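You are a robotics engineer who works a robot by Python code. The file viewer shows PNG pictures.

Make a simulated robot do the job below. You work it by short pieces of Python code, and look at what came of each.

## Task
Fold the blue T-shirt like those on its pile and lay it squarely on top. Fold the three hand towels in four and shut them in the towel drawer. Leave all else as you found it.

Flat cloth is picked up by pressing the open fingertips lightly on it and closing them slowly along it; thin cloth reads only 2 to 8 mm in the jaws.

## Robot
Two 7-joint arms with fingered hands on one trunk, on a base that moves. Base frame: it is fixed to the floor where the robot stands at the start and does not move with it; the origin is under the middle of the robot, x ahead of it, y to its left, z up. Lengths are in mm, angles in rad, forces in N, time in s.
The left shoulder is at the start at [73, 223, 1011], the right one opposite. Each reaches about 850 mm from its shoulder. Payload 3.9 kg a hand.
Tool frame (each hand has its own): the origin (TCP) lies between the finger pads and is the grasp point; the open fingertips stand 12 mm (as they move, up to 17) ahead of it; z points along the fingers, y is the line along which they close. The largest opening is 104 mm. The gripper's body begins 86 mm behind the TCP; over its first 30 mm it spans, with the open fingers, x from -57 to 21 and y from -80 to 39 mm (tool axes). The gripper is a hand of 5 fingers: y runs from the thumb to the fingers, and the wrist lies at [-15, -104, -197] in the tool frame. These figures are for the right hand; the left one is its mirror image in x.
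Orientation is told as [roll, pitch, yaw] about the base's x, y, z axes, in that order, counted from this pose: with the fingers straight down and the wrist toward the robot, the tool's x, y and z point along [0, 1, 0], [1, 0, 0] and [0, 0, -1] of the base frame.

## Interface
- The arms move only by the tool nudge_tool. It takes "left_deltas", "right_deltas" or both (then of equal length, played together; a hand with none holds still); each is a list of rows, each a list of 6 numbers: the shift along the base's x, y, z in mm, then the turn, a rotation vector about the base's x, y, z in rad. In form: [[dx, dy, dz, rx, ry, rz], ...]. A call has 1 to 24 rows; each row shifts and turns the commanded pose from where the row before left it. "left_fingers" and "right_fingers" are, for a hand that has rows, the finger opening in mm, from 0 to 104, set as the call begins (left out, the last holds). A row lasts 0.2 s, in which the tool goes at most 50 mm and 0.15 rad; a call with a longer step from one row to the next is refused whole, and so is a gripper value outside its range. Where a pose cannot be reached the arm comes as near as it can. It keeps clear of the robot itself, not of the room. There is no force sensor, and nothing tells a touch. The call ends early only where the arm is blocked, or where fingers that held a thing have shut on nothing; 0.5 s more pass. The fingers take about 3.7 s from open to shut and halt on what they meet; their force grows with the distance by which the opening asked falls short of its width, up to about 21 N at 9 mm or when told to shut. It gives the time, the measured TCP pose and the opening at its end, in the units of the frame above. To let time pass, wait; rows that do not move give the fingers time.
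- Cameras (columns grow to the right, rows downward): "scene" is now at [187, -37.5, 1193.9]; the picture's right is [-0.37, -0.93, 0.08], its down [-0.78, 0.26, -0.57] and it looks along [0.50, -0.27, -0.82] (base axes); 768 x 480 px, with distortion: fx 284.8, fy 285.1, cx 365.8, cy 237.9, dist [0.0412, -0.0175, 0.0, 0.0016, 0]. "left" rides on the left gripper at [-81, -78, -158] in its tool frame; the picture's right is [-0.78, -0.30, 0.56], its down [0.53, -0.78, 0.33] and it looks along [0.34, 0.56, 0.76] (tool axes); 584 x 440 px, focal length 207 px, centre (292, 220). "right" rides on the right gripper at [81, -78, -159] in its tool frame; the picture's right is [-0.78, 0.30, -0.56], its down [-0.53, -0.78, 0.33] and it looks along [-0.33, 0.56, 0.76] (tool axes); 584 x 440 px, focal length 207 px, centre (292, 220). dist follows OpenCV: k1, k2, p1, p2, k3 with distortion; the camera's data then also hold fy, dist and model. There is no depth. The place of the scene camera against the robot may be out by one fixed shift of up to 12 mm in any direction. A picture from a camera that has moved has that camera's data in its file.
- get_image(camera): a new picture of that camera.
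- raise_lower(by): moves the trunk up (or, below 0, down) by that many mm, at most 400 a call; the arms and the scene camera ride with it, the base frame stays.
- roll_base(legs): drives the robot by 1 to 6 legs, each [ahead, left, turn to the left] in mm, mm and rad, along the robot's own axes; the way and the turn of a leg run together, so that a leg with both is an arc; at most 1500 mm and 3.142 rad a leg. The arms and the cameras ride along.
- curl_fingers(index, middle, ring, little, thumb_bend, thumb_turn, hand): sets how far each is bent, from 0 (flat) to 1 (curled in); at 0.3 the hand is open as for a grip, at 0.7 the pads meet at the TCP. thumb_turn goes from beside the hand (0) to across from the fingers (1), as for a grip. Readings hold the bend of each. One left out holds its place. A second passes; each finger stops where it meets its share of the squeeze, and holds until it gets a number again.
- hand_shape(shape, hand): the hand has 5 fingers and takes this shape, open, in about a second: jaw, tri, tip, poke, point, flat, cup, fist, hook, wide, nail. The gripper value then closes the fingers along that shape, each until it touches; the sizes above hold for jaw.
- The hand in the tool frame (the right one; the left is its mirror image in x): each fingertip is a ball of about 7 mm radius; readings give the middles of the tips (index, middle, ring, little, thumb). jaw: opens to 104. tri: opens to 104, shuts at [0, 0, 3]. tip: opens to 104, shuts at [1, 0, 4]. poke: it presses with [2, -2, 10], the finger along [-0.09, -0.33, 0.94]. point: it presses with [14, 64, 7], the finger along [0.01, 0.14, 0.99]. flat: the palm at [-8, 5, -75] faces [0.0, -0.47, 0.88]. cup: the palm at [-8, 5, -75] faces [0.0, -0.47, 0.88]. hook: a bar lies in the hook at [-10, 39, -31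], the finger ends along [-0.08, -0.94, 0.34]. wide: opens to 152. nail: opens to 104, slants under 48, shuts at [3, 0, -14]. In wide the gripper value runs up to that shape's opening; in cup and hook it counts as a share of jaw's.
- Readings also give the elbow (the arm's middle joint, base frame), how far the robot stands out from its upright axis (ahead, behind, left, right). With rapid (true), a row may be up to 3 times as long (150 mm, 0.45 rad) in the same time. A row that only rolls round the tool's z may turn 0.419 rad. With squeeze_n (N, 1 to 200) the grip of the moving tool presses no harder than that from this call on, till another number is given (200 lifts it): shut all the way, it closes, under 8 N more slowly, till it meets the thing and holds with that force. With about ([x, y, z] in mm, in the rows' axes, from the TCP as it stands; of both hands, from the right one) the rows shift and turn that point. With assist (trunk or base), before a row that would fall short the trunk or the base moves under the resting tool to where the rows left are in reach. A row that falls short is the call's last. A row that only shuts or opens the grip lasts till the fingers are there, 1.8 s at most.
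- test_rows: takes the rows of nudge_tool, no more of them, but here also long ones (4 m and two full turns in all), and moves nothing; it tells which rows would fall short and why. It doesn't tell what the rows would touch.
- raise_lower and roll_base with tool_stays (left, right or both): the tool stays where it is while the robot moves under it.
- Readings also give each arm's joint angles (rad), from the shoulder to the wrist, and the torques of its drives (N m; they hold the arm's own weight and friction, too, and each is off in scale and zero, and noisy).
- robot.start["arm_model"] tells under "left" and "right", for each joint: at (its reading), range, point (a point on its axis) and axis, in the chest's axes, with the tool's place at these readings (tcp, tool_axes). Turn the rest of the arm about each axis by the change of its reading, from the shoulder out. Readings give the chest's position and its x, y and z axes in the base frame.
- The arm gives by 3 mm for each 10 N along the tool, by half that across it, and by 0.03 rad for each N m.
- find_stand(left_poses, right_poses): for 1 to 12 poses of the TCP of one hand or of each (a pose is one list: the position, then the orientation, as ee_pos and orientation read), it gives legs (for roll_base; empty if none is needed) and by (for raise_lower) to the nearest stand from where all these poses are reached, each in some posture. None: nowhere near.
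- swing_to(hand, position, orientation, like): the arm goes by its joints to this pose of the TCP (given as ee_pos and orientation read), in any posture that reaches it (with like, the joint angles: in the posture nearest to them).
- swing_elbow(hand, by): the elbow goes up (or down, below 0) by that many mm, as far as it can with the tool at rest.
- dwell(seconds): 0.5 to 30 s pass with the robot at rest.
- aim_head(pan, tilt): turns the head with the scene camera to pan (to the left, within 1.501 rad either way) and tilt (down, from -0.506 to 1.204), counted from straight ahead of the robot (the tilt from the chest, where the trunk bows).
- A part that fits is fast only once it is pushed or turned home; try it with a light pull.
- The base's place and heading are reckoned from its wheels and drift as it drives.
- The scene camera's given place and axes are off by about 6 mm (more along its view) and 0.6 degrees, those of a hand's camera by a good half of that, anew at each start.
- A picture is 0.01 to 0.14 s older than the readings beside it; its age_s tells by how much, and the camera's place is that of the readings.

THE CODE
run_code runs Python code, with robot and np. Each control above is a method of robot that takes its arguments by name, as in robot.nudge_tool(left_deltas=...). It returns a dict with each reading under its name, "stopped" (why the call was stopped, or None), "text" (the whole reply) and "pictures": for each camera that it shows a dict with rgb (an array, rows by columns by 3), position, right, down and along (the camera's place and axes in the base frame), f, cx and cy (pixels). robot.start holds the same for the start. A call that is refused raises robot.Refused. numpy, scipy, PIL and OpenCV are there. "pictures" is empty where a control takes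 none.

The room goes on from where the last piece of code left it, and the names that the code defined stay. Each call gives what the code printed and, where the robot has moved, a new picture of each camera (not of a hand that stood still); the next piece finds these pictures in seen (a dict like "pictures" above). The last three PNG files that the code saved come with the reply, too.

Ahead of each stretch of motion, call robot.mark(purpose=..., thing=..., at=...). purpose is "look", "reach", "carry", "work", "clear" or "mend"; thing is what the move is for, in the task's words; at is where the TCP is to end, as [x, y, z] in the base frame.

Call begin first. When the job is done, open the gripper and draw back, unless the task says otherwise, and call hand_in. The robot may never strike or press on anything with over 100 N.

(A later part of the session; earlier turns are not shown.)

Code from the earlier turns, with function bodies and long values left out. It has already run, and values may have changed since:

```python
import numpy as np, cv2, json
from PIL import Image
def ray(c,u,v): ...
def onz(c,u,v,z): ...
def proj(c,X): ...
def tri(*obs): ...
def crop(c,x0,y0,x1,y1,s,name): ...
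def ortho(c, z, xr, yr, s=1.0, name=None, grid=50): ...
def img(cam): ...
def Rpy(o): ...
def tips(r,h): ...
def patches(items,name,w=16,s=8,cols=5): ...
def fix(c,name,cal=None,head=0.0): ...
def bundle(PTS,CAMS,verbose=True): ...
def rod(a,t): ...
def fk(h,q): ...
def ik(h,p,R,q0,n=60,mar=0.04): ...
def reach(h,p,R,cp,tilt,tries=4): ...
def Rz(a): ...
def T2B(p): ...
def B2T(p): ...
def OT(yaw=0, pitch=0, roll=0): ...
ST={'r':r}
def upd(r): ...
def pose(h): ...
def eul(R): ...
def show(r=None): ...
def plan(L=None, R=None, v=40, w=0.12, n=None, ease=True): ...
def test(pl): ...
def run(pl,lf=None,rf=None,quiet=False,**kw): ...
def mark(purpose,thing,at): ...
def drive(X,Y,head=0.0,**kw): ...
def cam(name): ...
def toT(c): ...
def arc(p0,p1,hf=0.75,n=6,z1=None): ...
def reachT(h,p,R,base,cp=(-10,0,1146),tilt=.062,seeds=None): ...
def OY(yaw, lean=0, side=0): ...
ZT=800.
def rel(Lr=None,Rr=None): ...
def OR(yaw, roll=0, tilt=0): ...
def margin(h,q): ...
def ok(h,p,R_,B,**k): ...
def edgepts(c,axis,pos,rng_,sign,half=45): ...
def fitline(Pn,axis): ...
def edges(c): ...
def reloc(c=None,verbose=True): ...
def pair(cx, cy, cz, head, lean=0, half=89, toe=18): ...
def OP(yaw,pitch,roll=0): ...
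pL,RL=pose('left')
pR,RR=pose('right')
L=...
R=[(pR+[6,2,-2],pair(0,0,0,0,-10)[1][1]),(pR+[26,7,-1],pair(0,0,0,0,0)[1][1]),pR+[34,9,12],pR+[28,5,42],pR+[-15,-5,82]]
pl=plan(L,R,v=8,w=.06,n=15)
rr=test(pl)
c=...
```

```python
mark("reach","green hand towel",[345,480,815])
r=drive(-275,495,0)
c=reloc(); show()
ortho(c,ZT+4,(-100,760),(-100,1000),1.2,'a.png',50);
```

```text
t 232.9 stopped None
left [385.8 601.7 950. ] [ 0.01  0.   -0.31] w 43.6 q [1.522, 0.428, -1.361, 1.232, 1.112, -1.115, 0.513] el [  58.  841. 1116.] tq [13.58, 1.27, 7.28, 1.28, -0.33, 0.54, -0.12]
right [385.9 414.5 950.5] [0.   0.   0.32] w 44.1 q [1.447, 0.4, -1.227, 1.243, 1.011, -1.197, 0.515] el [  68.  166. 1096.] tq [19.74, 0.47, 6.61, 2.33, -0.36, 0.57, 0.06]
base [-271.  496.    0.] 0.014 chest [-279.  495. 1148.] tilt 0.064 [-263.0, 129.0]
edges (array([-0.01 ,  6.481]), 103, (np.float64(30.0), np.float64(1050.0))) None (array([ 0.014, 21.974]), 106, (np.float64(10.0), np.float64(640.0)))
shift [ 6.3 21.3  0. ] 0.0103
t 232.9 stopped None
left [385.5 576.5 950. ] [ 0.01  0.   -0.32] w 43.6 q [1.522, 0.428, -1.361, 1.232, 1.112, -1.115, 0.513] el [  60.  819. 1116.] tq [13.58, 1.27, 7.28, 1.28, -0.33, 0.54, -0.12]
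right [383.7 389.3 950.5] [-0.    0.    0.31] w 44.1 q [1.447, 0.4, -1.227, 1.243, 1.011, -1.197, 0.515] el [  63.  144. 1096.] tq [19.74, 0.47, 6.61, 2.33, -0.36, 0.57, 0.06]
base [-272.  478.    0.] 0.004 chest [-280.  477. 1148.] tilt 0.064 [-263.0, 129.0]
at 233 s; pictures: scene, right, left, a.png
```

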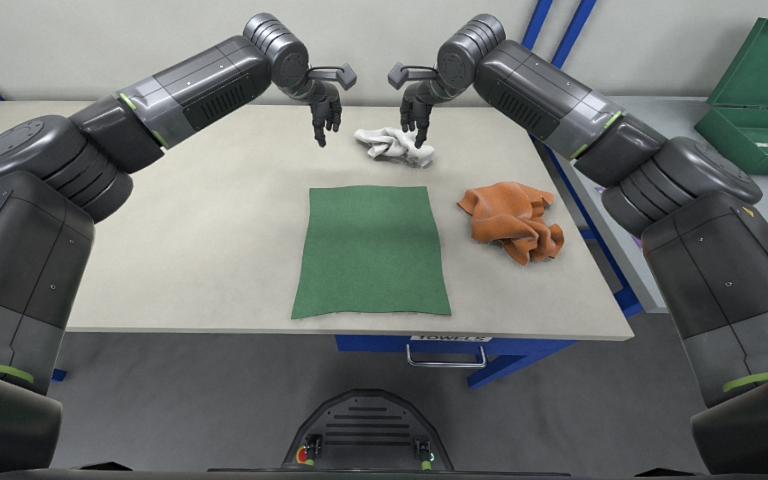

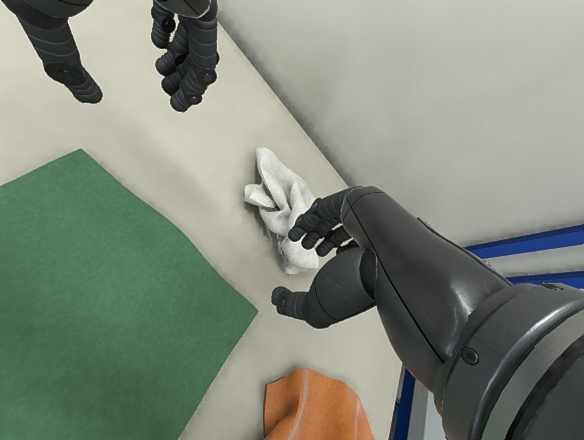

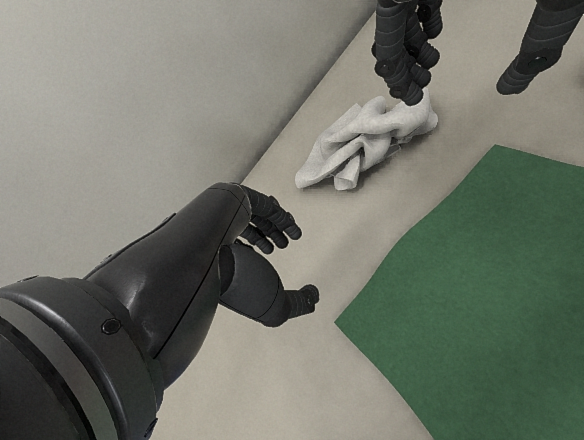

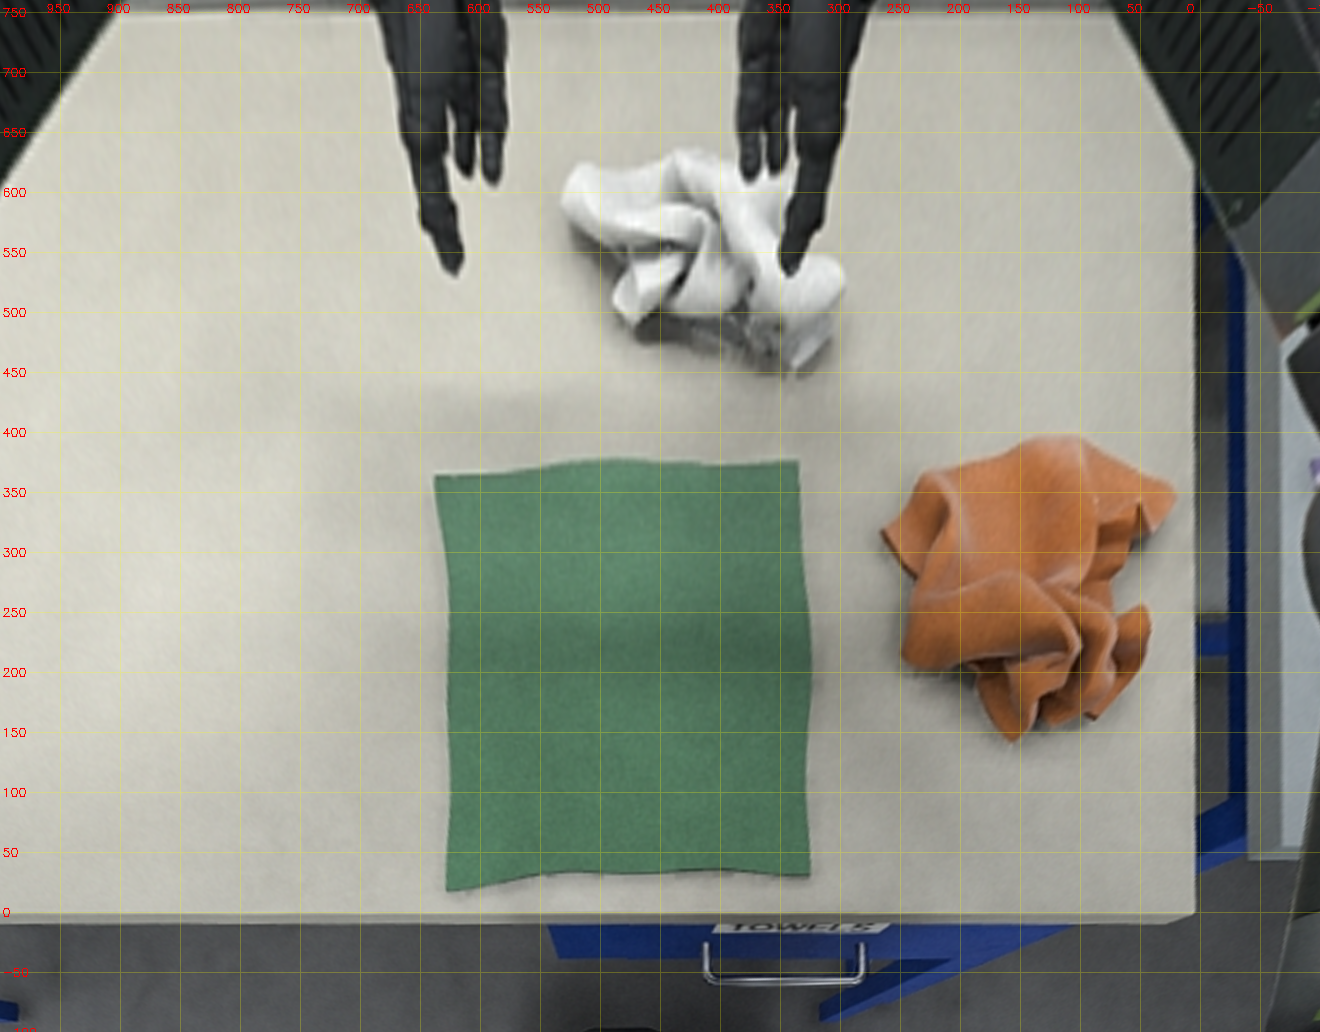

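```python
cl=cam('left');cr=cam('right'); print(onz(cl,334,322,804),onz(cr,258,312,804),onz(cl,496,145,804),onz(cr,81,149,804))
Lg=np.array([348,591,813.]);Rg=np.array([357,381,813.])
RL=OR(-90,5);RR=OR(90,-5)
aL=arc(Lg+[0,-25,2],[68,560,835],hf=.85,n=8);aR=arc(Rg+[0,25,2],[78,398,835],hf=.85,n=8)
yl=[OR(-90,5+58*(i+1)/8) for i in range(8)]; yr=[OR(90,-5-58*(i+1)/8) for i in range(8)]
L=[(Lg+[0,0,50],RL),(Lg+[0,0,14],RL),(Lg,RL)];R=[(Rg+[0,0,50],RR),(Rg+[0,0,14],RR),(Rg,RR)]
rr=test(plan(L+list(zip(aL,yl)),R+list(zip(aR,yr))))
if 'every row' in rr['text']:
    r=run(plan(L,R,v=18),lf=58,rf=58)
    for h in('left','right'): print(B2T(tips(r,h)).round(1))
```

```text
[361.873 638.828 804.   ] [372.902 332.971 804.   ] [374.012 334.514 804.   ] [361.431 637.931 804.   ]
N 26 left hand would fall short: row 12 (row 12: joint 4 at its end (1 is at the shoulder); short by 36.0 mm and 0.087 rad; another posture of the arm reaches the last pose; with assist the robot looks for a place from which the rows are in reach)
right hand would fall short: row 12 (row 12: joint 4 at its end (1 is at the shoulder); short by 20.0 mm and 0.052 rad; another posture of the arm reaches the last pose; with assist the robot looks for a place from which the rows are in reach)
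left fingertips at the last pose, as now bent (base frame): [[618.0, 39.0, 828.0], [626.0, 40.0, 843.0], [629.0, 39.0, 859.0], [626.0, 37.0, 878.0], [612.0, 97.0, 834.0]]
right fingertips at the last pose, as now bent (base frame): [[641.0, -63.0, 828.0], [649.0, -61.0, 843.0], [653.0, -61.0, 860.0], [649.0, -59.0, 879.0], [651.0, -121.0, 834.0]]
at 233 s; pictures: scene
```

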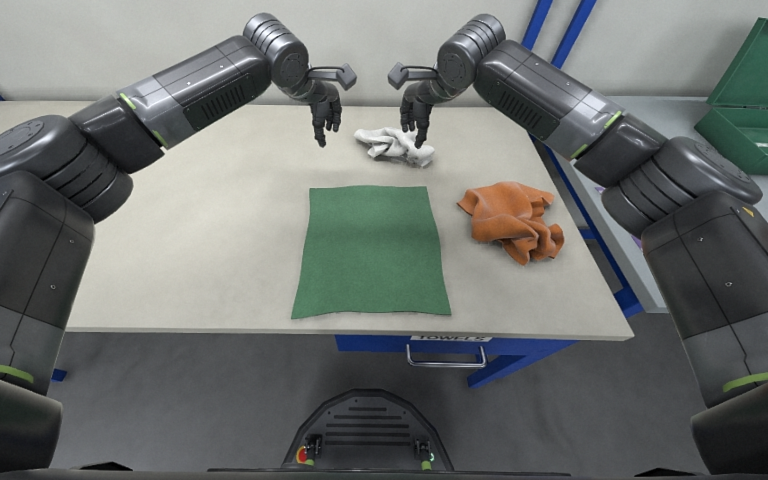

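```python
for rf in (55,48,42,35):
    prof=[0.1,0.2,0.32,0.45,0.58,0.72,0.86,1]
    yl=[OR(-90,5+(rf-5)*k) for k in prof]; yr=[OR(90,-5-(rf-5)*k) for k in prof]
    pl=plan(L+list(zip(aL,yl))+[[15,570,830]],R+list(zip(aR,yr))+[[25,388,830]],n=24)
    print(rf); rr=test(pl)
    if 'every row' in rr['text']: break
r=run(plan(L,R,v=18),lf=58,rf=58)
for h in('left','right'): print(B2T(tips(r,h)).round(1))
```

```text
55
N 24 left hand would fall short: row 21, 23, 24 (row 21: joint 4 at its end (1 is at the shoulder); short by 30.0 mm and 0.07 rad; the last pose is in reach with the trunk moved by 50.0 mm; with assist the robot looks for a place from which the rows are in reach)
right hand would fall short: row 24 (row 24: joint 4 at its end (1 is at the shoulder); short by 21.0 mm and 0.0 rad; the last pose is in reach with the trunk moved by 50.0 mm; with assist the robot looks for a place from which the rows are in reach)
left fingertips at the last pose, as now bent (base frame): [[563.0, 41.0, 823.0], [573.0, 42.0, 837.0], [578.0, 42.0, 852.0], [577.0, 41.0, 872.0], [558.0, 100.0, 829.0]]
right fingertips at the last pose, as now bent (base frame): [[589.0, -80.0, 823.0], [599.0, -78.0, 837.0], [606.0, -78.0, 853.0], [604.0, -75.0, 872.0], [600.0, -138.0, 828.0]]
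48
N 24 left hand would fall short: row 21, 23, 24 (row 21: joint 4 at its end (1 is at the shoulder); short by 8.0 mm and 0.017 rad; the last pose is in reach with the trunk moved by 50.0 mm; with assist the robot looks for a place from which the rows are in reach)
right hand would fall short: row 24 (row 24: joint 4 at its end (1 is at the shoulder); short by 26.0 mm and 0.0 rad; the last pose is in reach with the trunk moved by 50.0 mm; with assist the robot looks for a place from which the rows are in reach)
left fingertips at the last pose, as now bent (base frame): [[562.0, 41.0, 823.0], [573.0, 42.0, 836.0], [581.0, 43.0, 850.0], [582.0, 42.0, 870.0], [557.0, 100.0, 828.0]]
right fingertips at the last pose, as now bent (base frame): [[589.0, -80.0, 823.0], [600.0, -78.0, 836.0], [608.0, -78.0, 851.0], [609.0, -74.0, 870.0], [600.0, -138.0, 828.0]]
42
N 24 left hand would fall short: row 23, 24 (row 23: joint 4 at its end (1 is at the shoulder); short by 11.0 mm and 0.0 rad; the last pose is in reach with the trunk moved by 50.0 mm; with assist the robot looks for a place from which the rows are in reach)
right hand would fall short: row 24 (row 24: joint 4 at its end (1 is at the shoulder); short by 25.0 mm and 0.0 rad; the last pose is in reach with the trunk moved by 50.0 mm; with assist the robot looks for a place from which the rows are in reach)
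left fingertips at the last pose, as now bent (base frame): [[561.0, 41.0, 823.0], [574.0, 43.0, 835.0], [583.0, 43.0, 848.0], [586.0, 42.0, 867.0], [557.0, 100.0, 828.0]]
right fingertips at the last pose, as now bent (base frame): [[588.0, -80.0, 823.0], [600.0, -78.0, 835.0], [610.0, -77.0, 849.0], [613.0, -74.0, 868.0], [600.0, -138.0, 828.0]]
35
N 24 left hand would fall short: row 24 (row 24: joint 4 at its end (1 is at the shoulder); short by 26.0 mm and 0.0 rad; the last pose is in reach with the trunk moved by 50.0 mm; with assist the robot looks for a place from which the rows are in reach)
right hand would fall short: row 24 (row 24: joint 4 at its end (1 is at the shoulder); short by 16.0 mm and 0.0 rad; the last pose is in reach with the trunk moved by 50.0 mm; with assist the robot looks for a place from which the rows are in reach)
left fingertips at the last pose, as now bent (base frame): [[560.0, 41.0, 824.0], [574.0, 43.0, 833.0], [585.0, 43.0, 846.0], [591.0, 43.0, 864.0], [557.0, 100.0, 828.0]]
right fingertips at the last pose, as now bent (base frame): [[587.0, -80.0, 823.0], [601.0, -78.0, 833.0], [612.0, -77.0, 846.0], [617.0, -73.0, 865.0], [599.0, -138.0, 828.0]]
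t 236.6 stopped None
left [347.9 590.4 815.8] [ 0.09 -0.01 -1.57] w 56.5 q [1.274, 0.312, -1.162, 0.728, 1.747, -1.236, -1.375] el [  55.  784. 1043.] tq [12.48, 0.74, 4.71, 1.95, 0.49, -0.03, -0.28]
right [357.6 381.  814.6] [-0.09 -0.    1.57] w 57.9 q [1.258, 0.236, -1.044, 0.639, 1.63, -1.267, -1.384] el [  62.  195. 1039.] tq [18.78, -0.71, 3.42, 3.12, 0.62, 0.08, -0.03]
base [-272.  478.    0.] 0.004 chest [-281.  476. 1148.] tilt 0.062 [-263.0, 129.0]
[[342.4 554.3 811.8]
 [359.5 554.5 813.6]
 [374.6 553.5 818.2]
 [388.9 551.1 833.3]
 [348.  628.5 812.5]]
[[352.1 418.  810.7]
 [369.3 417.4 811.7]
 [385.6 417.5 817.6]
 [399.  419.7 830.6]
 [357.6 344.4 810.7]]
at 237 s; pictures: scene, right, left
```

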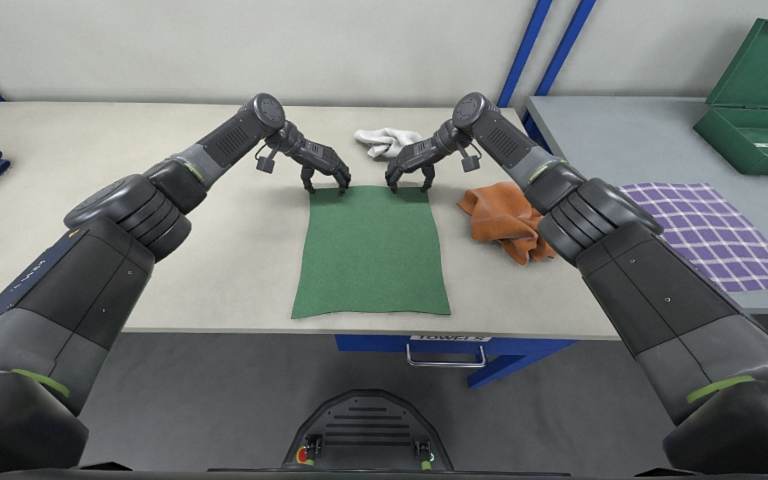

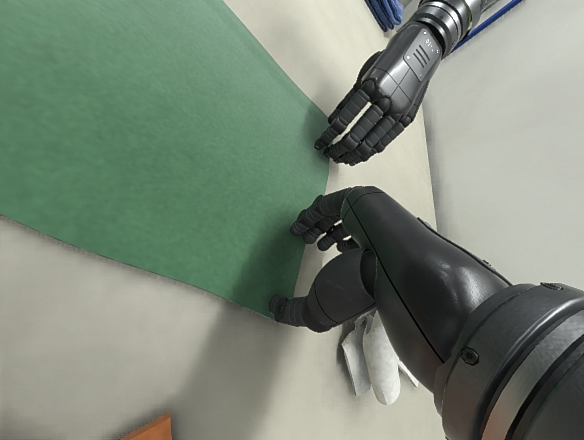

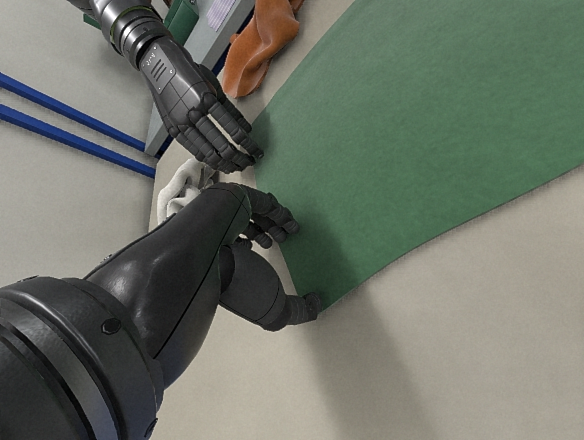

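```python
mark("work","green hand towel, first fold",[70,480,835])
r=run(rel([[0,-2.6,0]]*10+[[0,0,0]]*2,[[0,2.6,0]]*10+[[0,0,0]]*2),lf=0,rf=0,quiet=True)
for h in('left','right'): print(r[h+'_fingertips'],r[h+'_width'])
pL=pose('left')[0];pR=pose('right')[0]
L=[(pL+[-12,0,50],OR(-90,12)),(pL+[-65,-2,125],OR(-90,25))];R=[(pR+[-12,0,50],OR(90,-12)),(pR+[-65,-2,125],OR(90,-25))]
r=run(plan(L,R,v=25))
for h in('left','right'): print(r[h+'_fingertips'],r[h+'_width'])
```

```text
[[-4.8, 5.0, 4.4], [9.0, 5.3, 4.8], [26.8, -0.3, 0.8], [43.5, 1.1, -12.5], [0.9, -10.7, 3.6]] 0.0
[[7.0, 5.8, 4.9], [-12.0, 4.6, 5.0], [-27.7, -1.6, 0.0], [-42.2, 1.8, -12.0], [-1.0, -10.6, 3.6]] 0.0
t 241.8 stopped None
left [283.  560.2 938.2] [ 0.44 -0.   -1.57] w 0.0 q [1.344, 0.672, -1.227, 1.653, 1.473, -0.99, -0.827] el [  14.  890. 1076.] tq [10.95, 3.61, 8.35, 1.23, -0.19, 0.33, -0.15]
right [291.  406.3 937.6] [-0.44 -0.    1.57] w 0.0 q [1.264, 0.607, -1.1, 1.616, 1.398, -1.072, -0.836] el [  23.   82. 1053.] tq [16.66, 2.13, 7.31, 1.36, -0.1, 0.29, -0.01]
base [-272.  478.    0.] 0.004 chest [-281.  476. 1147.] tilt 0.063 [-263.0, 129.0]
[[-3.1, 5.5, 4.6], [10.0, 5.7, 6.1], [26.8, -0.3, 0.8], [43.5, 1.1, -12.5], [2.3, -11.1, 2.7]] 0.0
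[[7.9, 6.0, 4.8], [-13.5, 5.2, 5.7], [-27.7, -1.6, 0.0], [-42.2, 1.8, -12.0], [-1.4, -10.3, 4.3]] 0.0
at 242 s; pictures: scene, right, left
```

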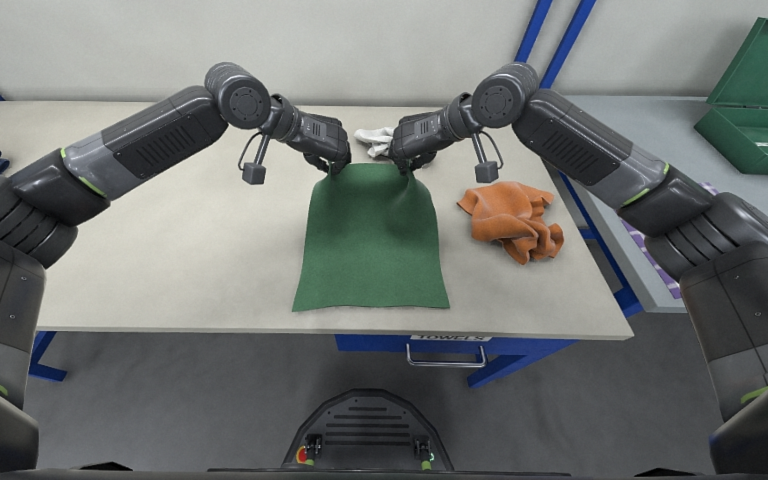

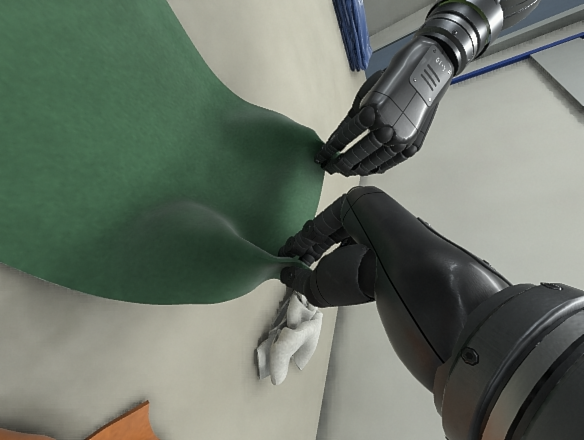

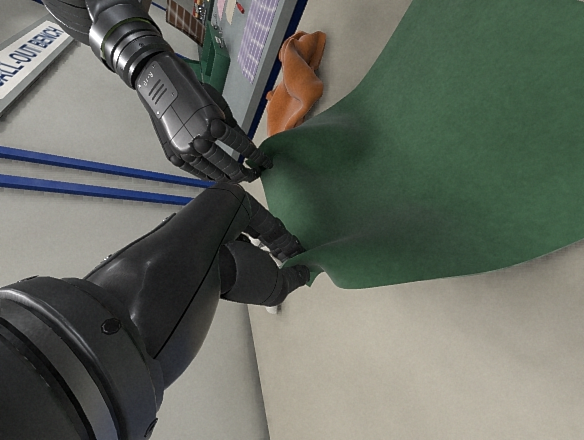

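```python
r=drive(-392,478,0.004)
c=reloc(); show()
ortho(c,ZT+4,(-100,450),(200,750),1.6,'a.png',50);
```

```text
t 244.1 stopped None
left [162.5 560.8 938. ] [ 0.44 -0.   -1.57] w 0.0 q [1.344, 0.672, -1.225, 1.651, 1.475, -0.99, -0.829] el [-108.  890. 1076.] tq [11.32, 3.02, 8.49, 1.18, -0.22, 0.17, -0.11]
right [170.7 406.7 937.1] [-0.43 -0.    1.57] w 0.0 q [1.264, 0.607, -1.1, 1.614, 1.4, -1.072, -0.836] el [ -98.   82. 1053.] tq [16.96, 2.17, 7.26, 1.8, -0.22, 0.34, 0.1]
base [-393.  475.    0.] 0.003 chest [-401.  476. 1147.] tilt 0.064 [-262.0, 129.0]
edges (array([-0.001, -0.376]), 113, (np.float64(20.0), np.float64(1140.0))) None (array([0.004, 1.891]), 63, (np.float64(10.0), np.float64(382.0)))
shift [-0.4  0.3  0. ] 0.0014
t 244.1 stopped None
left [163.7 560.2 938. ] [ 0.44 -0.   -1.57] w 0.0 q [1.344, 0.672, -1.225, 1.651, 1.475, -0.99, -0.829] el [-106.  890. 1076.] tq [11.32, 3.02, 8.49, 1.18, -0.22, 0.17, -0.11]
right [171.7 406.2 937.1] [-0.43 -0.    1.57] w 0.0 q [1.264, 0.607, -1.1, 1.614, 1.4, -1.072, -0.836] el [ -97.   82. 1053.] tq [16.96, 2.17, 7.26, 1.8, -0.22, 0.34, 0.1]
base [-392.  475.    0.] 0.002 chest [-400.  476. 1147.] tilt 0.064 [-262.0, 129.0]
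at 245 s; pictures: scene, right, left, a.png
```

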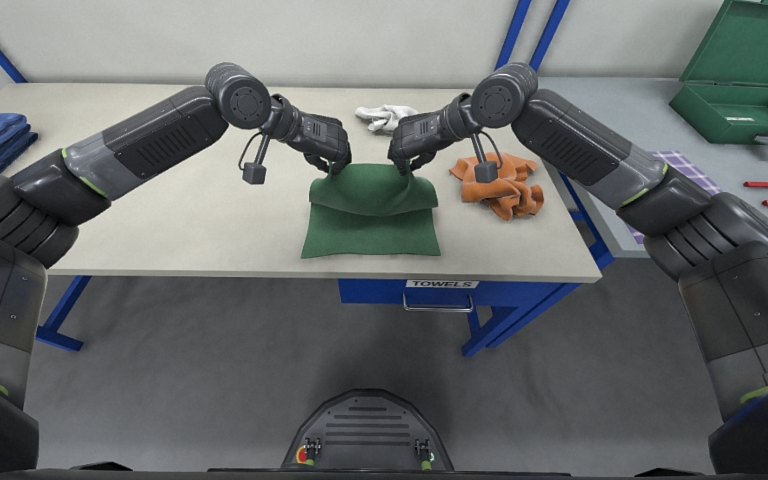

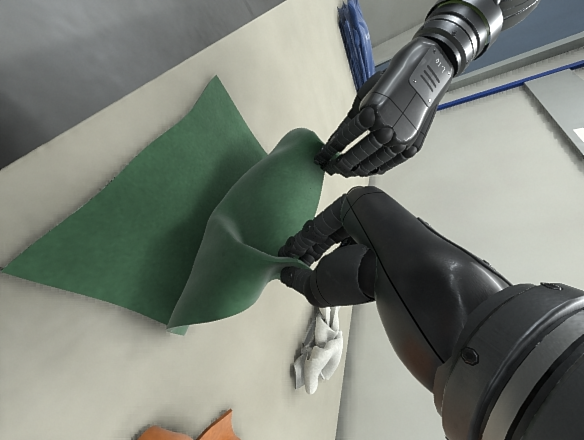

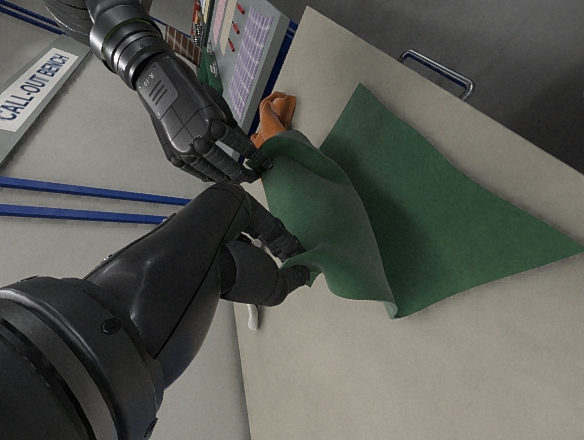

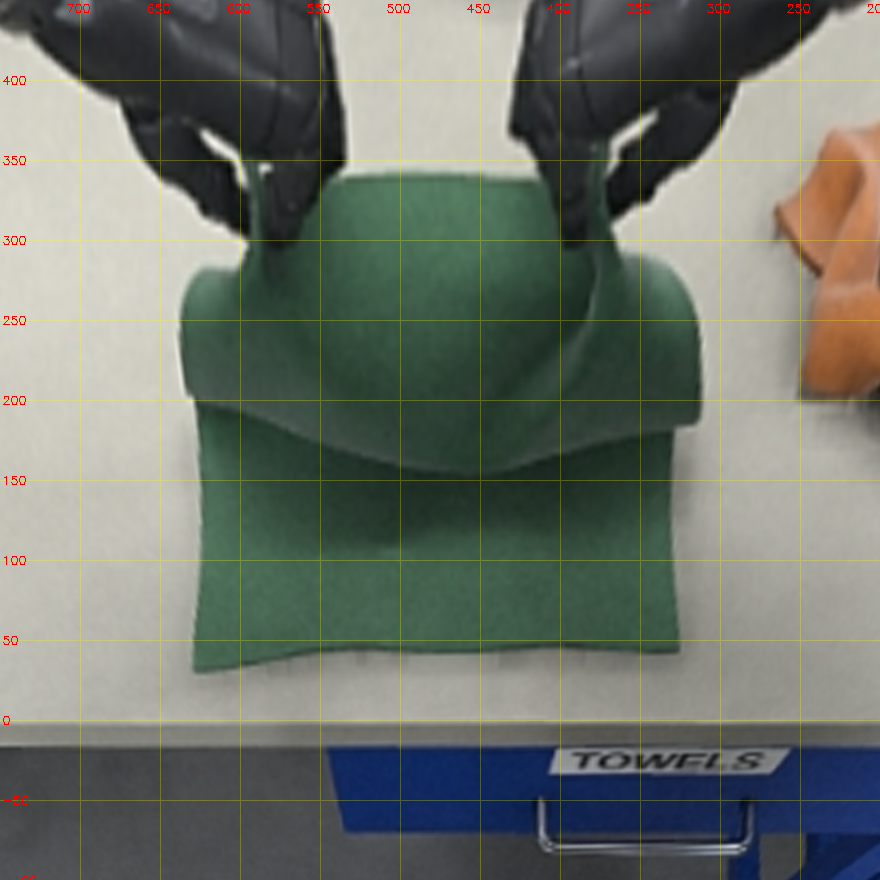

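```python
for rf in (78,70,62,55):
    L=[([118,557,925],OR(-90,25+(rf-25)*.55)),([80,556,885],OR(-90,25+(rf-25)*.9)),([66,555,838],OR(-90,rf))]
    R=[([128,403,925],OR(90,-25-(rf-25)*.55)),([91,401,885],OR(90,-25-(rf-25)*.9)),([78,400,838],OR(90,-rf))]
    print(rf); rr=test(plan(L+[[10,560,832]],R+[[20,395,832]],v=20))
    if 'every row' in rr['text']: break
r=run(plan(L,R,v=20))
c=cam('scene');ortho(c,ZT+8,(-100,350),(250,700),1.8,'a.png',50);
```

```text
78
N 15 every row is in reach
left fingertips at the last pose, as now bent (base frame): [[559.0, 54.0, 828.0], [563.0, 55.0, 841.0], [561.0, 61.0, 859.0], [552.0, 58.0, 877.0], [556.0, 71.0, 834.0]]
right fingertips at the last pose, as now bent (base frame): [[588.0, -96.0, 824.0], [593.0, -96.0, 844.0], [592.0, -102.0, 860.0], [583.0, -100.0, 876.0], [590.0, -112.0, 833.0]]
t 247.6 stopped None
left [ 63.6 554.  838.6] [ 1.36 -0.   -1.57] w 0.0 q [0.321, 0.759, -0.967, 2.101, -0.504, -0.414, -0.278] el [-290.  912.  908.] tq [5.01, 6.11, 6.23, 4.12, -0.56, -0.34, -0.09]
right [ 76.2 400.3 838.5] [-1.37  0.    1.57] w 0.0 q [0.279, 0.712, -0.878, 2.072, -0.374, -0.377, -0.443] el [-292.   51.  896.] tq [7.39, 4.02, 5.29, 5.07, -0.38, -0.09, -0.01]
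base [-392.  475.    0.] 0.002 chest [-403.  476. 1147.] tilt 0.061 [-262.0, 129.0]
at 248 s; pictures: scene, right, left, a.png
```

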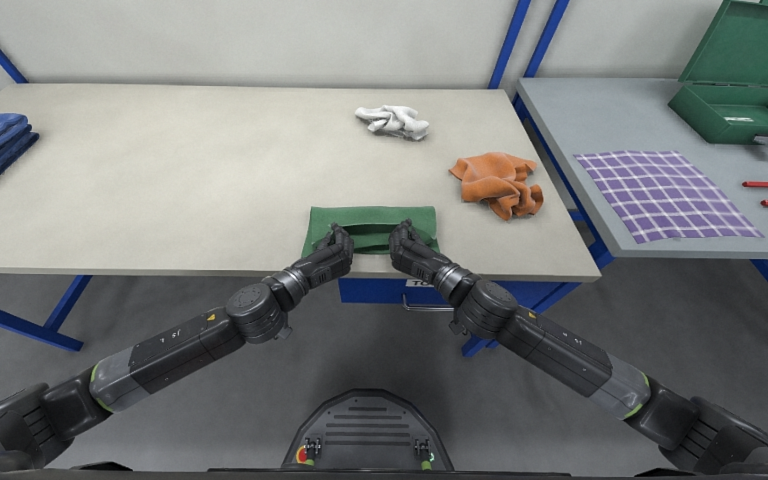

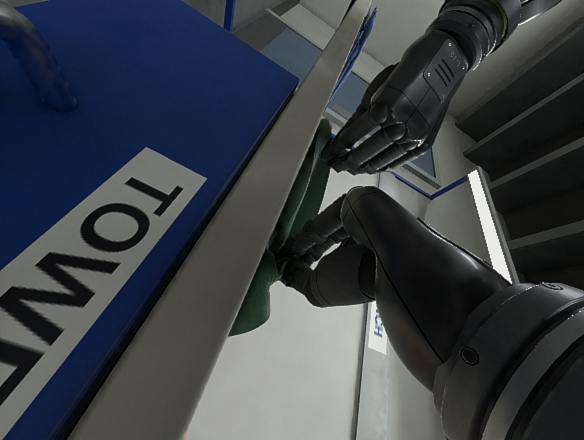

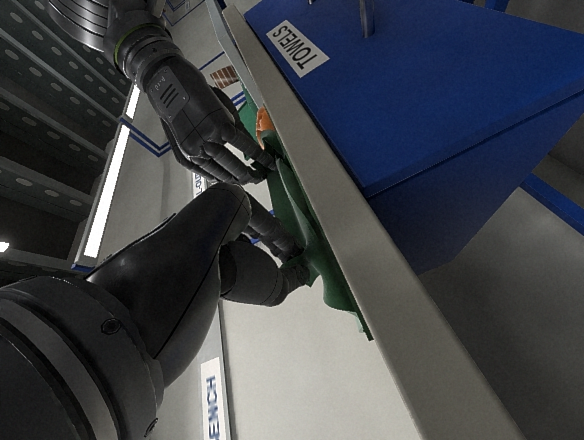

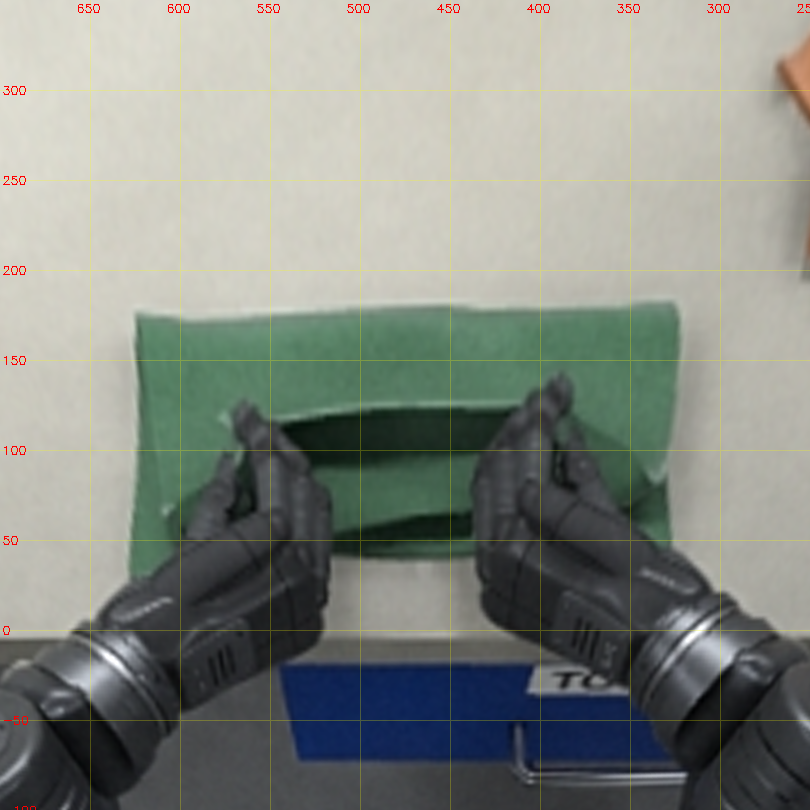

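```python
mark("mend","green hand towel, even the first fold",[122,480,838])
L=[([105,555,895],OR(-90,72)),([200,556,945],OR(-90,62)),([150,555,895],OR(-90,62)),([120,554,836],OR(-90,62))]
R=[([116,401,895],OR(90,-72)),([210,402,945],OR(90,-62)),([160,401,895],OR(90,-62)),([130,400,836],OR(90,-62))]
pl=plan(L,R,v=22); rr=test(pl)
if 'every row' in rr['text']:
    L[-1]=([120,554,850],L[-1][1]);R[-1]=([130,400,850],R[-1][1])
    r=run(plan(L,R,v=22))
    c=cam('scene');ortho(c,ZT+8,(-100,350),(250,700),1.8,'a.png',50);
    for h in('left','right'): print(cam(h)['position'])
```

```text
N 17 every row is in reach
left fingertips at the last pose, as now bent (base frame): [[670.0, 65.0, 831.0], [677.0, 65.0, 842.0], [680.0, 72.0, 859.0], [676.0, 70.0, 879.0], [668.0, 81.0, 836.0]]
right fingertips at the last pose, as now bent (base frame): [[696.0, -76.0, 827.0], [706.0, -75.0, 845.0], [709.0, -81.0, 861.0], [705.0, -79.0, 879.0], [701.0, -91.0, 836.0]]
t 251.2 stopped None
left [121.1 553.9 849.3] [ 1.08  0.   -1.57] w 0.0 q [0.824, 0.801, -1.237, 2.012, 0.154, -0.539, -0.368] el [-194.  922.  975.] tq [7.9, 4.9, 7.46, 2.21, -0.56, -0.06, -0.15]
right [130.8 399.7 850.3] [-1.08 -0.    1.57] w 0.0 q [0.754, 0.775, -1.131, 1.988, 0.248, -0.541, -0.501] el [-196.   37.  961.] tq [11.82, 4.43, 6.81, 3.41, -0.5, 0.2, 0.02]
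base [-392.  475.    0.] 0.002 chest [-402.  476. 1147.] tilt 0.062 [-262.0, 129.0]
[-54.756 628.295 851.968]
[-47.232 324.475 849.496]
at 251 s; pictures: scene, right, left, a.png
```

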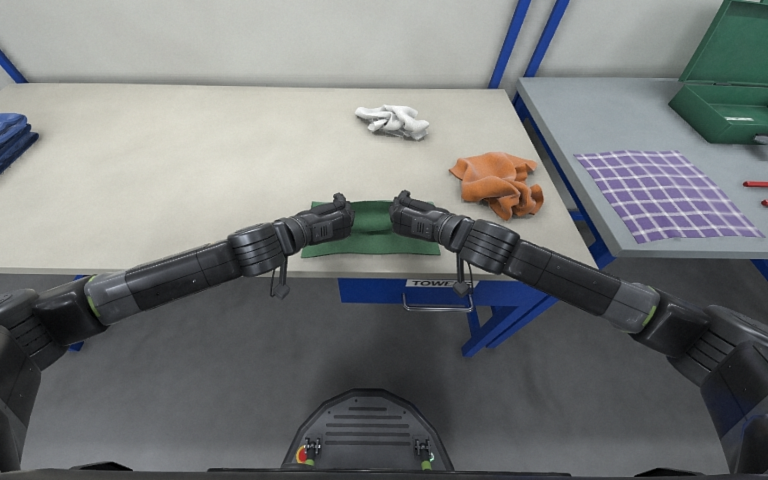

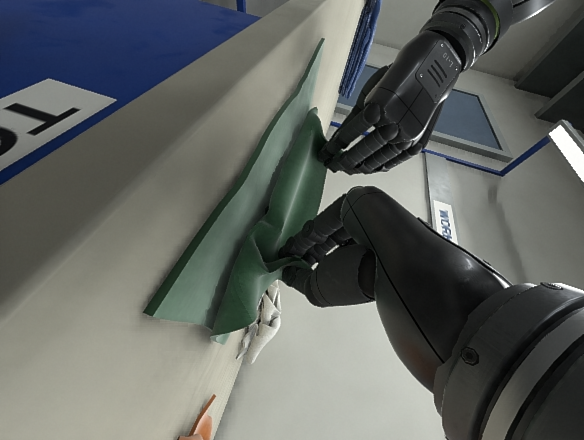

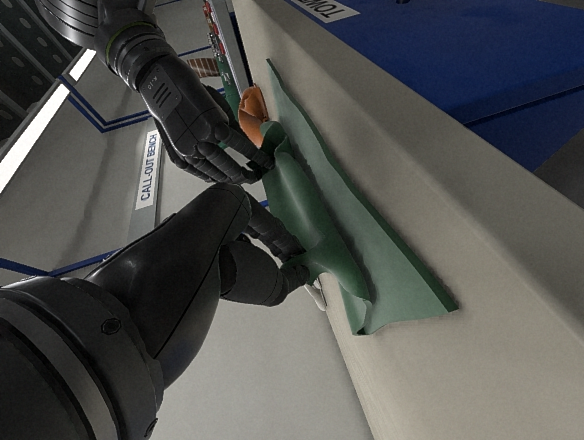

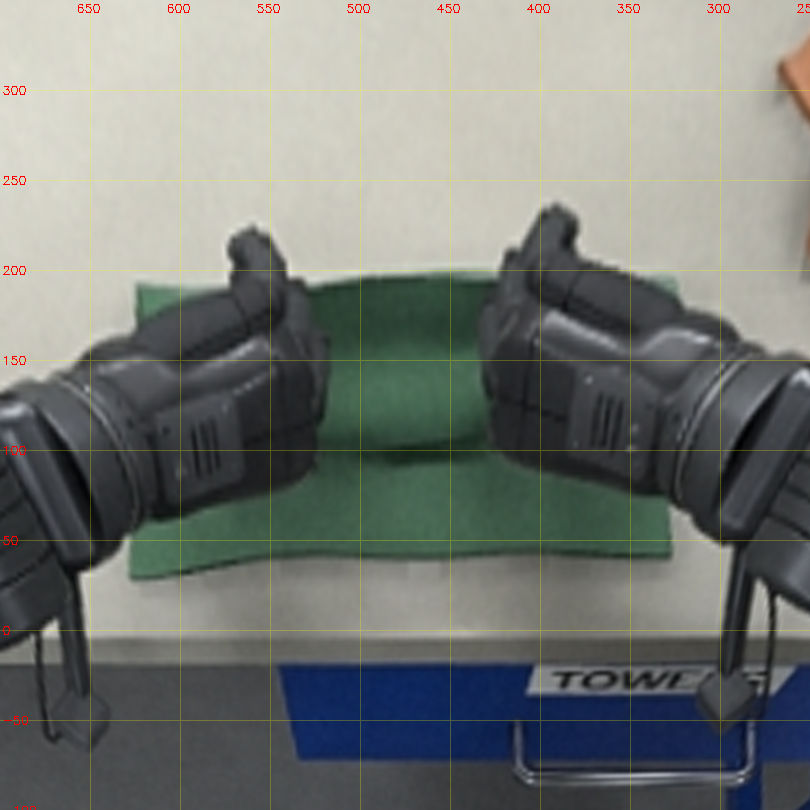

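```python
show()
c=cam('scene')
from PIL import Image
Image.fromarray(c['rgb']).resize((1536,960),Image.LANCZOS).save('a.png')
cl=cam('left');cr=cam('right')
Image.fromarray(np.hstack([cl['rgb'],cr['rgb']])).save('b.png')
```

```text
t 251.2 stopped None
left [121.1 553.9 849.3] [ 1.08  0.   -1.57] w 0.0 q [0.824, 0.801, -1.237, 2.012, 0.154, -0.539, -0.368] el [-194.  922.  975.] tq [7.9, 4.9, 7.46, 2.21, -0.56, -0.06, -0.15]
right [130.8 399.7 850.3] [-1.08 -0.    1.57] w 0.0 q [0.754, 0.775, -1.131, 1.988, 0.248, -0.541, -0.501] el [-196.   37.  961.] tq [11.82, 4.43, 6.81, 3.41, -0.5, 0.2, 0.02]
base [-392.  475.    0.] 0.002 chest [-402.  476. 1147.] tilt 0.062 [-262.0, 129.0]
at 251 s; pictures: a.png, b.png
```

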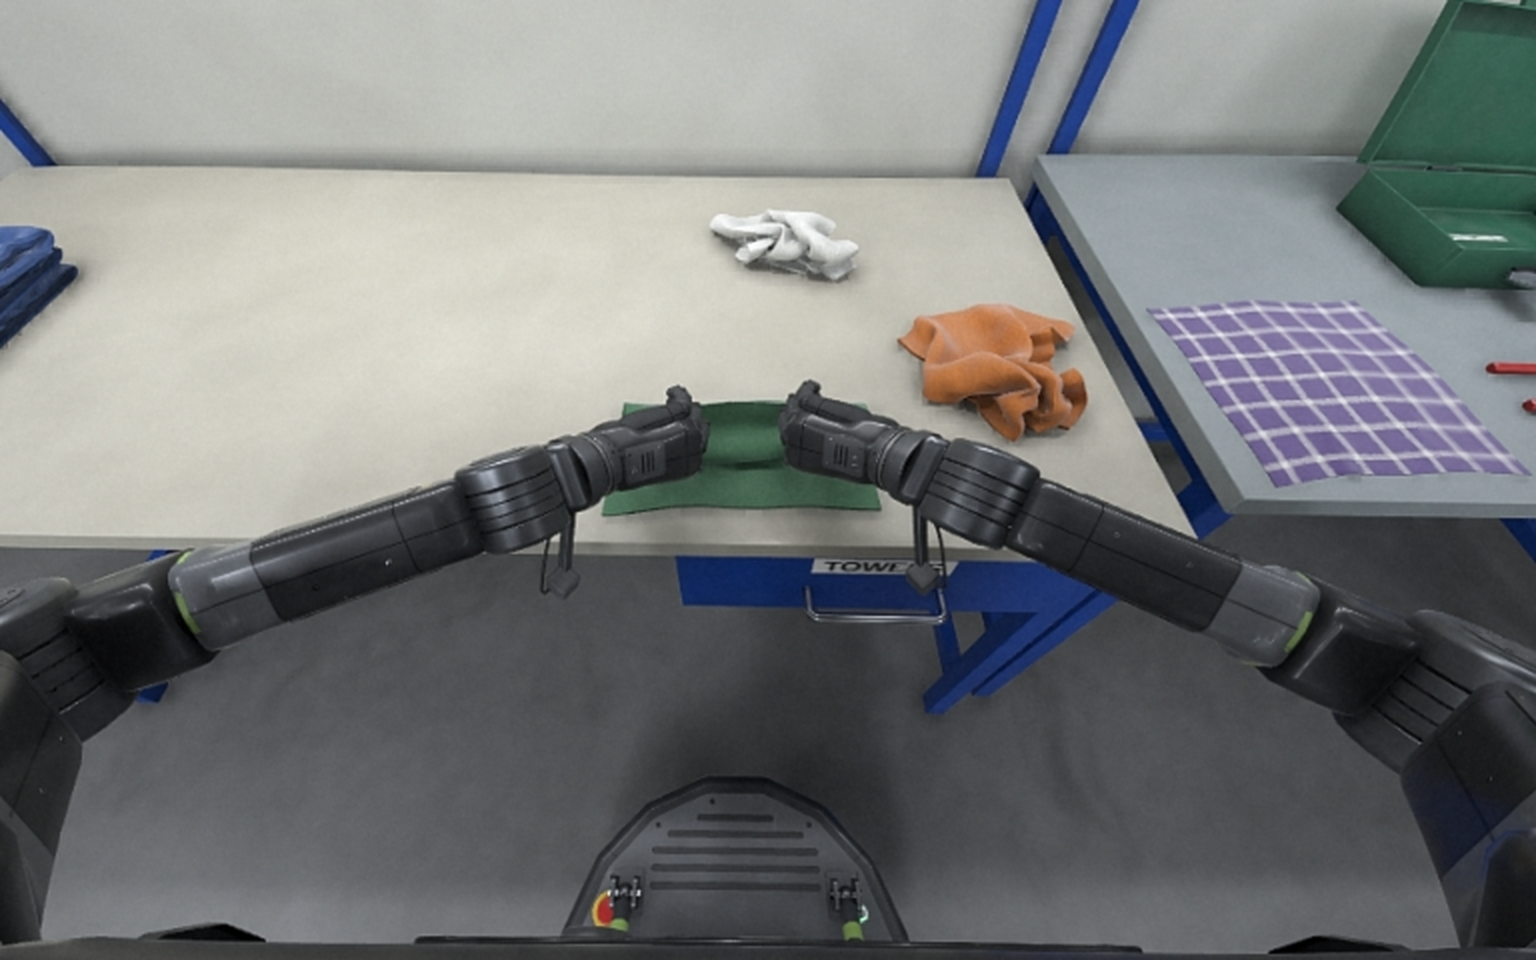

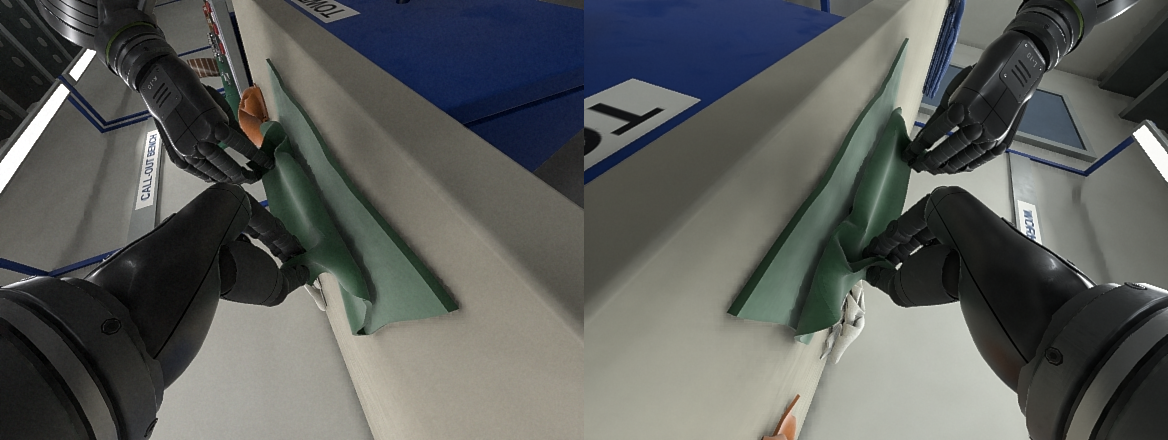

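```python
def upright(c,s=2,name='a.png',f=None,size=(900,600),look=None):
    # re-render a hand picture with world-up upright
    a=c['along'] if look is None else (np.array(look)-c['position']); a=a/np.linalg.norm(a)
    r=np.cross(a,[0,0,1.]); r/=np.linalg.norm(r); dn=np.cross(a,r)
    f=f or 500
    U,V=np.meshgrid(np.arange(size[0])-size[0]/2,np.arange(size[1])-size[1]/2)
    P=c['position']+300*(a+U.ravel()[:,None]/f*r+V.ravel()[:,None]/f*dn)
    uv,dd=proj(c,P); uv[dd<=1]=-10
    im=cv2.remap(c['rgb'],uv[:,0].reshape(size[1],size[0]).astype('f4'),uv[:,1].reshape(size[1],size[0]).astype('f4'),cv2.INTER_CUBIC)
    im=(255*(im/255.)**0.7).astype('u1')
    if name: Image.fromarray(im).save(name)
    return im
upright(cl,look=(110,520,830),f=700,name='a.png',size=(1100,600))
upright(cr,look=(110,440,830),f=700,name='b.png',size=(1100,600))
print(cl['position'],cr['position'])
print(B2T(tips(ST['r'],'left')) if False else [B2T(t).round() for t in tips(ST['r'],'left')])
```

```text
[-54.756 628.295 851.968] [-47.232 324.475 849.496]
[array([124., 548., 844.]), array([131., 548., 855.]), array([134., 554., 873.]), array([130., 553., 894.]), array([125., 565., 850.])]
at 251 s; pictures: a.png, b.png
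```

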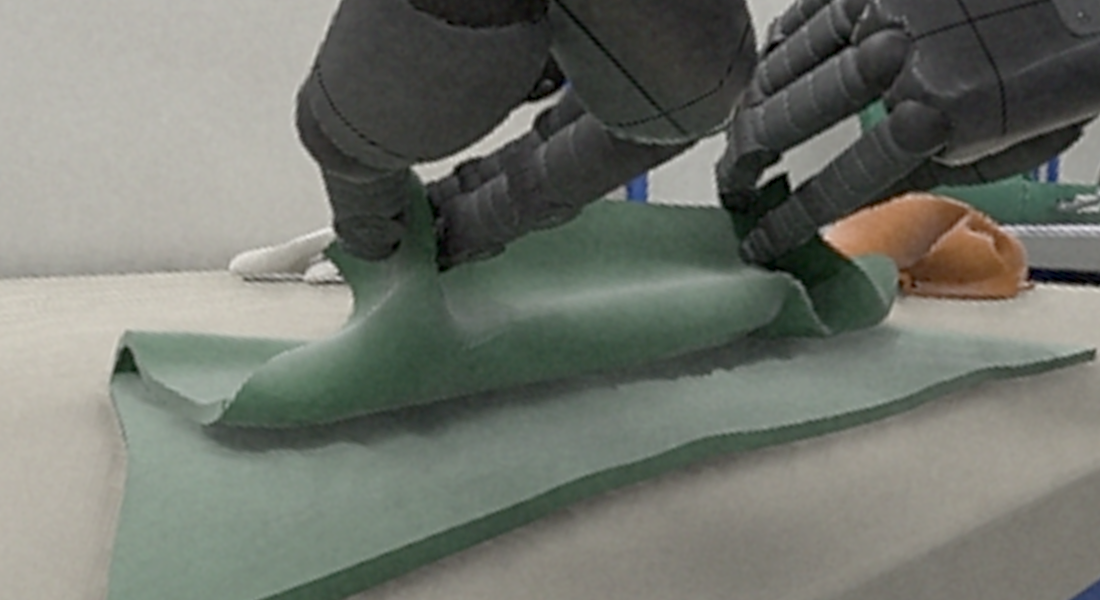

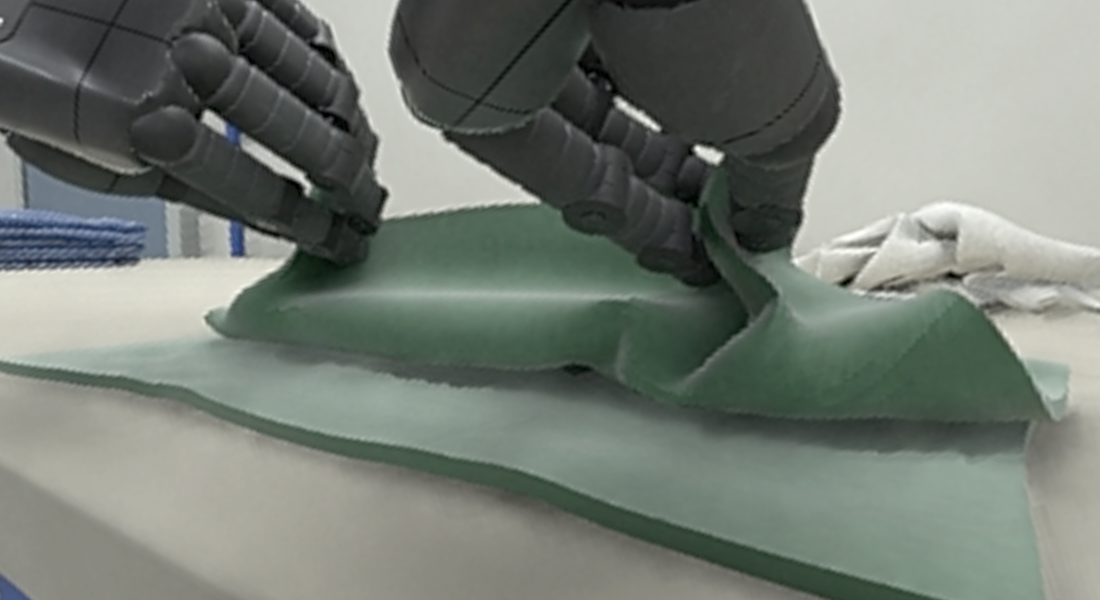

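```python
ortho(c,815,(-20,260),(280,680),3,'a.png')
crop(cl,300,240,480,360,6,'b.png')
for rl in (75,85,95):
    pl=plan([((85,560,868),OR(-90,rl))],[((92,394,868),OR(90,-rl))],v=20,w=0.1)
    rr=test(pl); print(rl,rr['text'][:300])
    Rm=OR(-90,rl); print('cam',np.array([85,560,868])+Rm@np.array([-81,-78,-158]),'wrist',np.array([85,560,868])+Rm@np.array([15,-104,-197]))
print(robot.start['arm_model']['left'])
```

```text
N 3 every row is in reach
left fingertips at the last pose, as now bent (base frame): [[635.0, 66.0, 864.0], [639.0, 66.0, 876.0], [638.0, 72.0, 894.0], [629.0, 70.0, 913.0], [632.0, 83.0, 869.0]]
right fingertips at the last pose, as now bent (base frame): [[661.0, -87.0, 859.0], [666.0, -87.0, 880.0], [666.0, -93.0, 895.0], [658.0, -91.0, 911.0], [664.0, -102.0, 870.0]]
75 every row is in reach
left fingertips at the last pose, as now bent (base frame): [[635.0, 66.0, 864.0], [639.0, 66.0, 876.0], [638.0, 72.0, 894.0], [629.0, 70.0, 913.0], [632.0, 83.0, 869.0]]
right fingertips at the last pose, as now bent (base frame): [[661.0, -87.0, 859.0], [666.0, -87.0, 880.0],
cam [-88.581 638.    830.653] wrist [-101.405  664.     933.476]
N 5 every row is in reach
left fingertips at the last pose, as now bent (base frame): [[635.0, 66.0, 865.0], [637.0, 66.0, 878.0], [633.0, 72.0, 895.0], [622.0, 69.0, 912.0], [631.0, 82.0, 870.0]]
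right fingertips at the last pose, as now bent (base frame): [[662.0, -87.0, 859.0], [664.0, -87.0, 881.0], [661.0, -94.0, 896.0], [650.0, -92.0, 911.0], [663.0, -102.0, 870.0]]
85 every row is in reach
left fingertips at the last pose, as now bent (base frame): [[635.0, 66.0, 865.0], [637.0, 66.0, 878.0], [633.0, 72.0, 895.0], [622.0, 69.0, 912.0], [631.0, 82.0, 870.0]]
right fingertips at the last pose, as now bent (base frame): [[662.0, -87.0, 859.0], [664.0, -87.0, 881.0],
cam [-79.458 638.    801.079] wrist [-109.943  664.     900.113]
N 7 every row is in reach
left fingertips at the last pose, as now bent (base frame): [[636.0, 66.0, 866.0], [636.0, 66.0, 879.0], [628.0, 71.0, 895.0], [614.0, 68.0, 910.0], [631.0, 82.0, 871.0]]
right fingertips at the last pose, as now bent (base frame): [[663.0, -86.0, 860.0], [661.0, -88.0, 882.0], [656.0, -94.0, 896.0], [643.0, -93.0, 908.0], [662.0, -102.0, 871.0]]
95 every row is in reach
left fingertips at the last pose, as now bent (base frame): [[636.0, 66.0, 866.0], [636.0, 66.0, 879.0], [628.0, 71.0, 895.0], [614.0, 68.0, 910.0], [631.0, 82.0, 871.0]]
right fingertips at the last pose, as now bent (base frame): [[663.0, -86.0, 860.0], [661.0, -88.0, 882.0],
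cam [-65.339 638.    773.538] wrist [-112.558  664.     865.773]
{'at': [1.58563, 0.56618, -1.03341, 1.78739, 0.8889, -1.69629, 0.97686], 'range': [[-1.15192, 2.96706], [-0.40143, 2.56563], [-2.56563, 2.56563], [0.03491, 2.51327], [-2.86234, 2.86234], [-2.00713, 2.00713], [-3.00197, 3.00197]], 'point': [[38.2, 154.6, 0.2], [38.3, 224.1, 0.1], [121.2, 276.8, 1.4], [323.8, 385.3, 14.9], [367.4, 313.1, 66.3], [420.9, 143.9, 170.1], [463.0, 143.8, 134.8]], 'axis': [[-0.0002, -1.0, 0.0011], [-0.0165, 0.0011, 0.9999], [-0.8439, -0.5363, -0.0133], [0.2886, -0.433, -0.854], [-0.2602, 0.8229, -0.5052], [-0.5334, -0.5586, -0.6351], [-0.766, 0.0004, 0.6429]], 'slides': [False, False, False, False, False, False, False], 'tcp': [567.0, 128.8, 1.4], 'tool_axes': [[0.0011, 1.0, 0.0006], [0.9744, -0.0012, 0.2248], [0.2248, 0.0004, -0.9744]]}
at 251 s; pictures: scene, a.png, b.png
```

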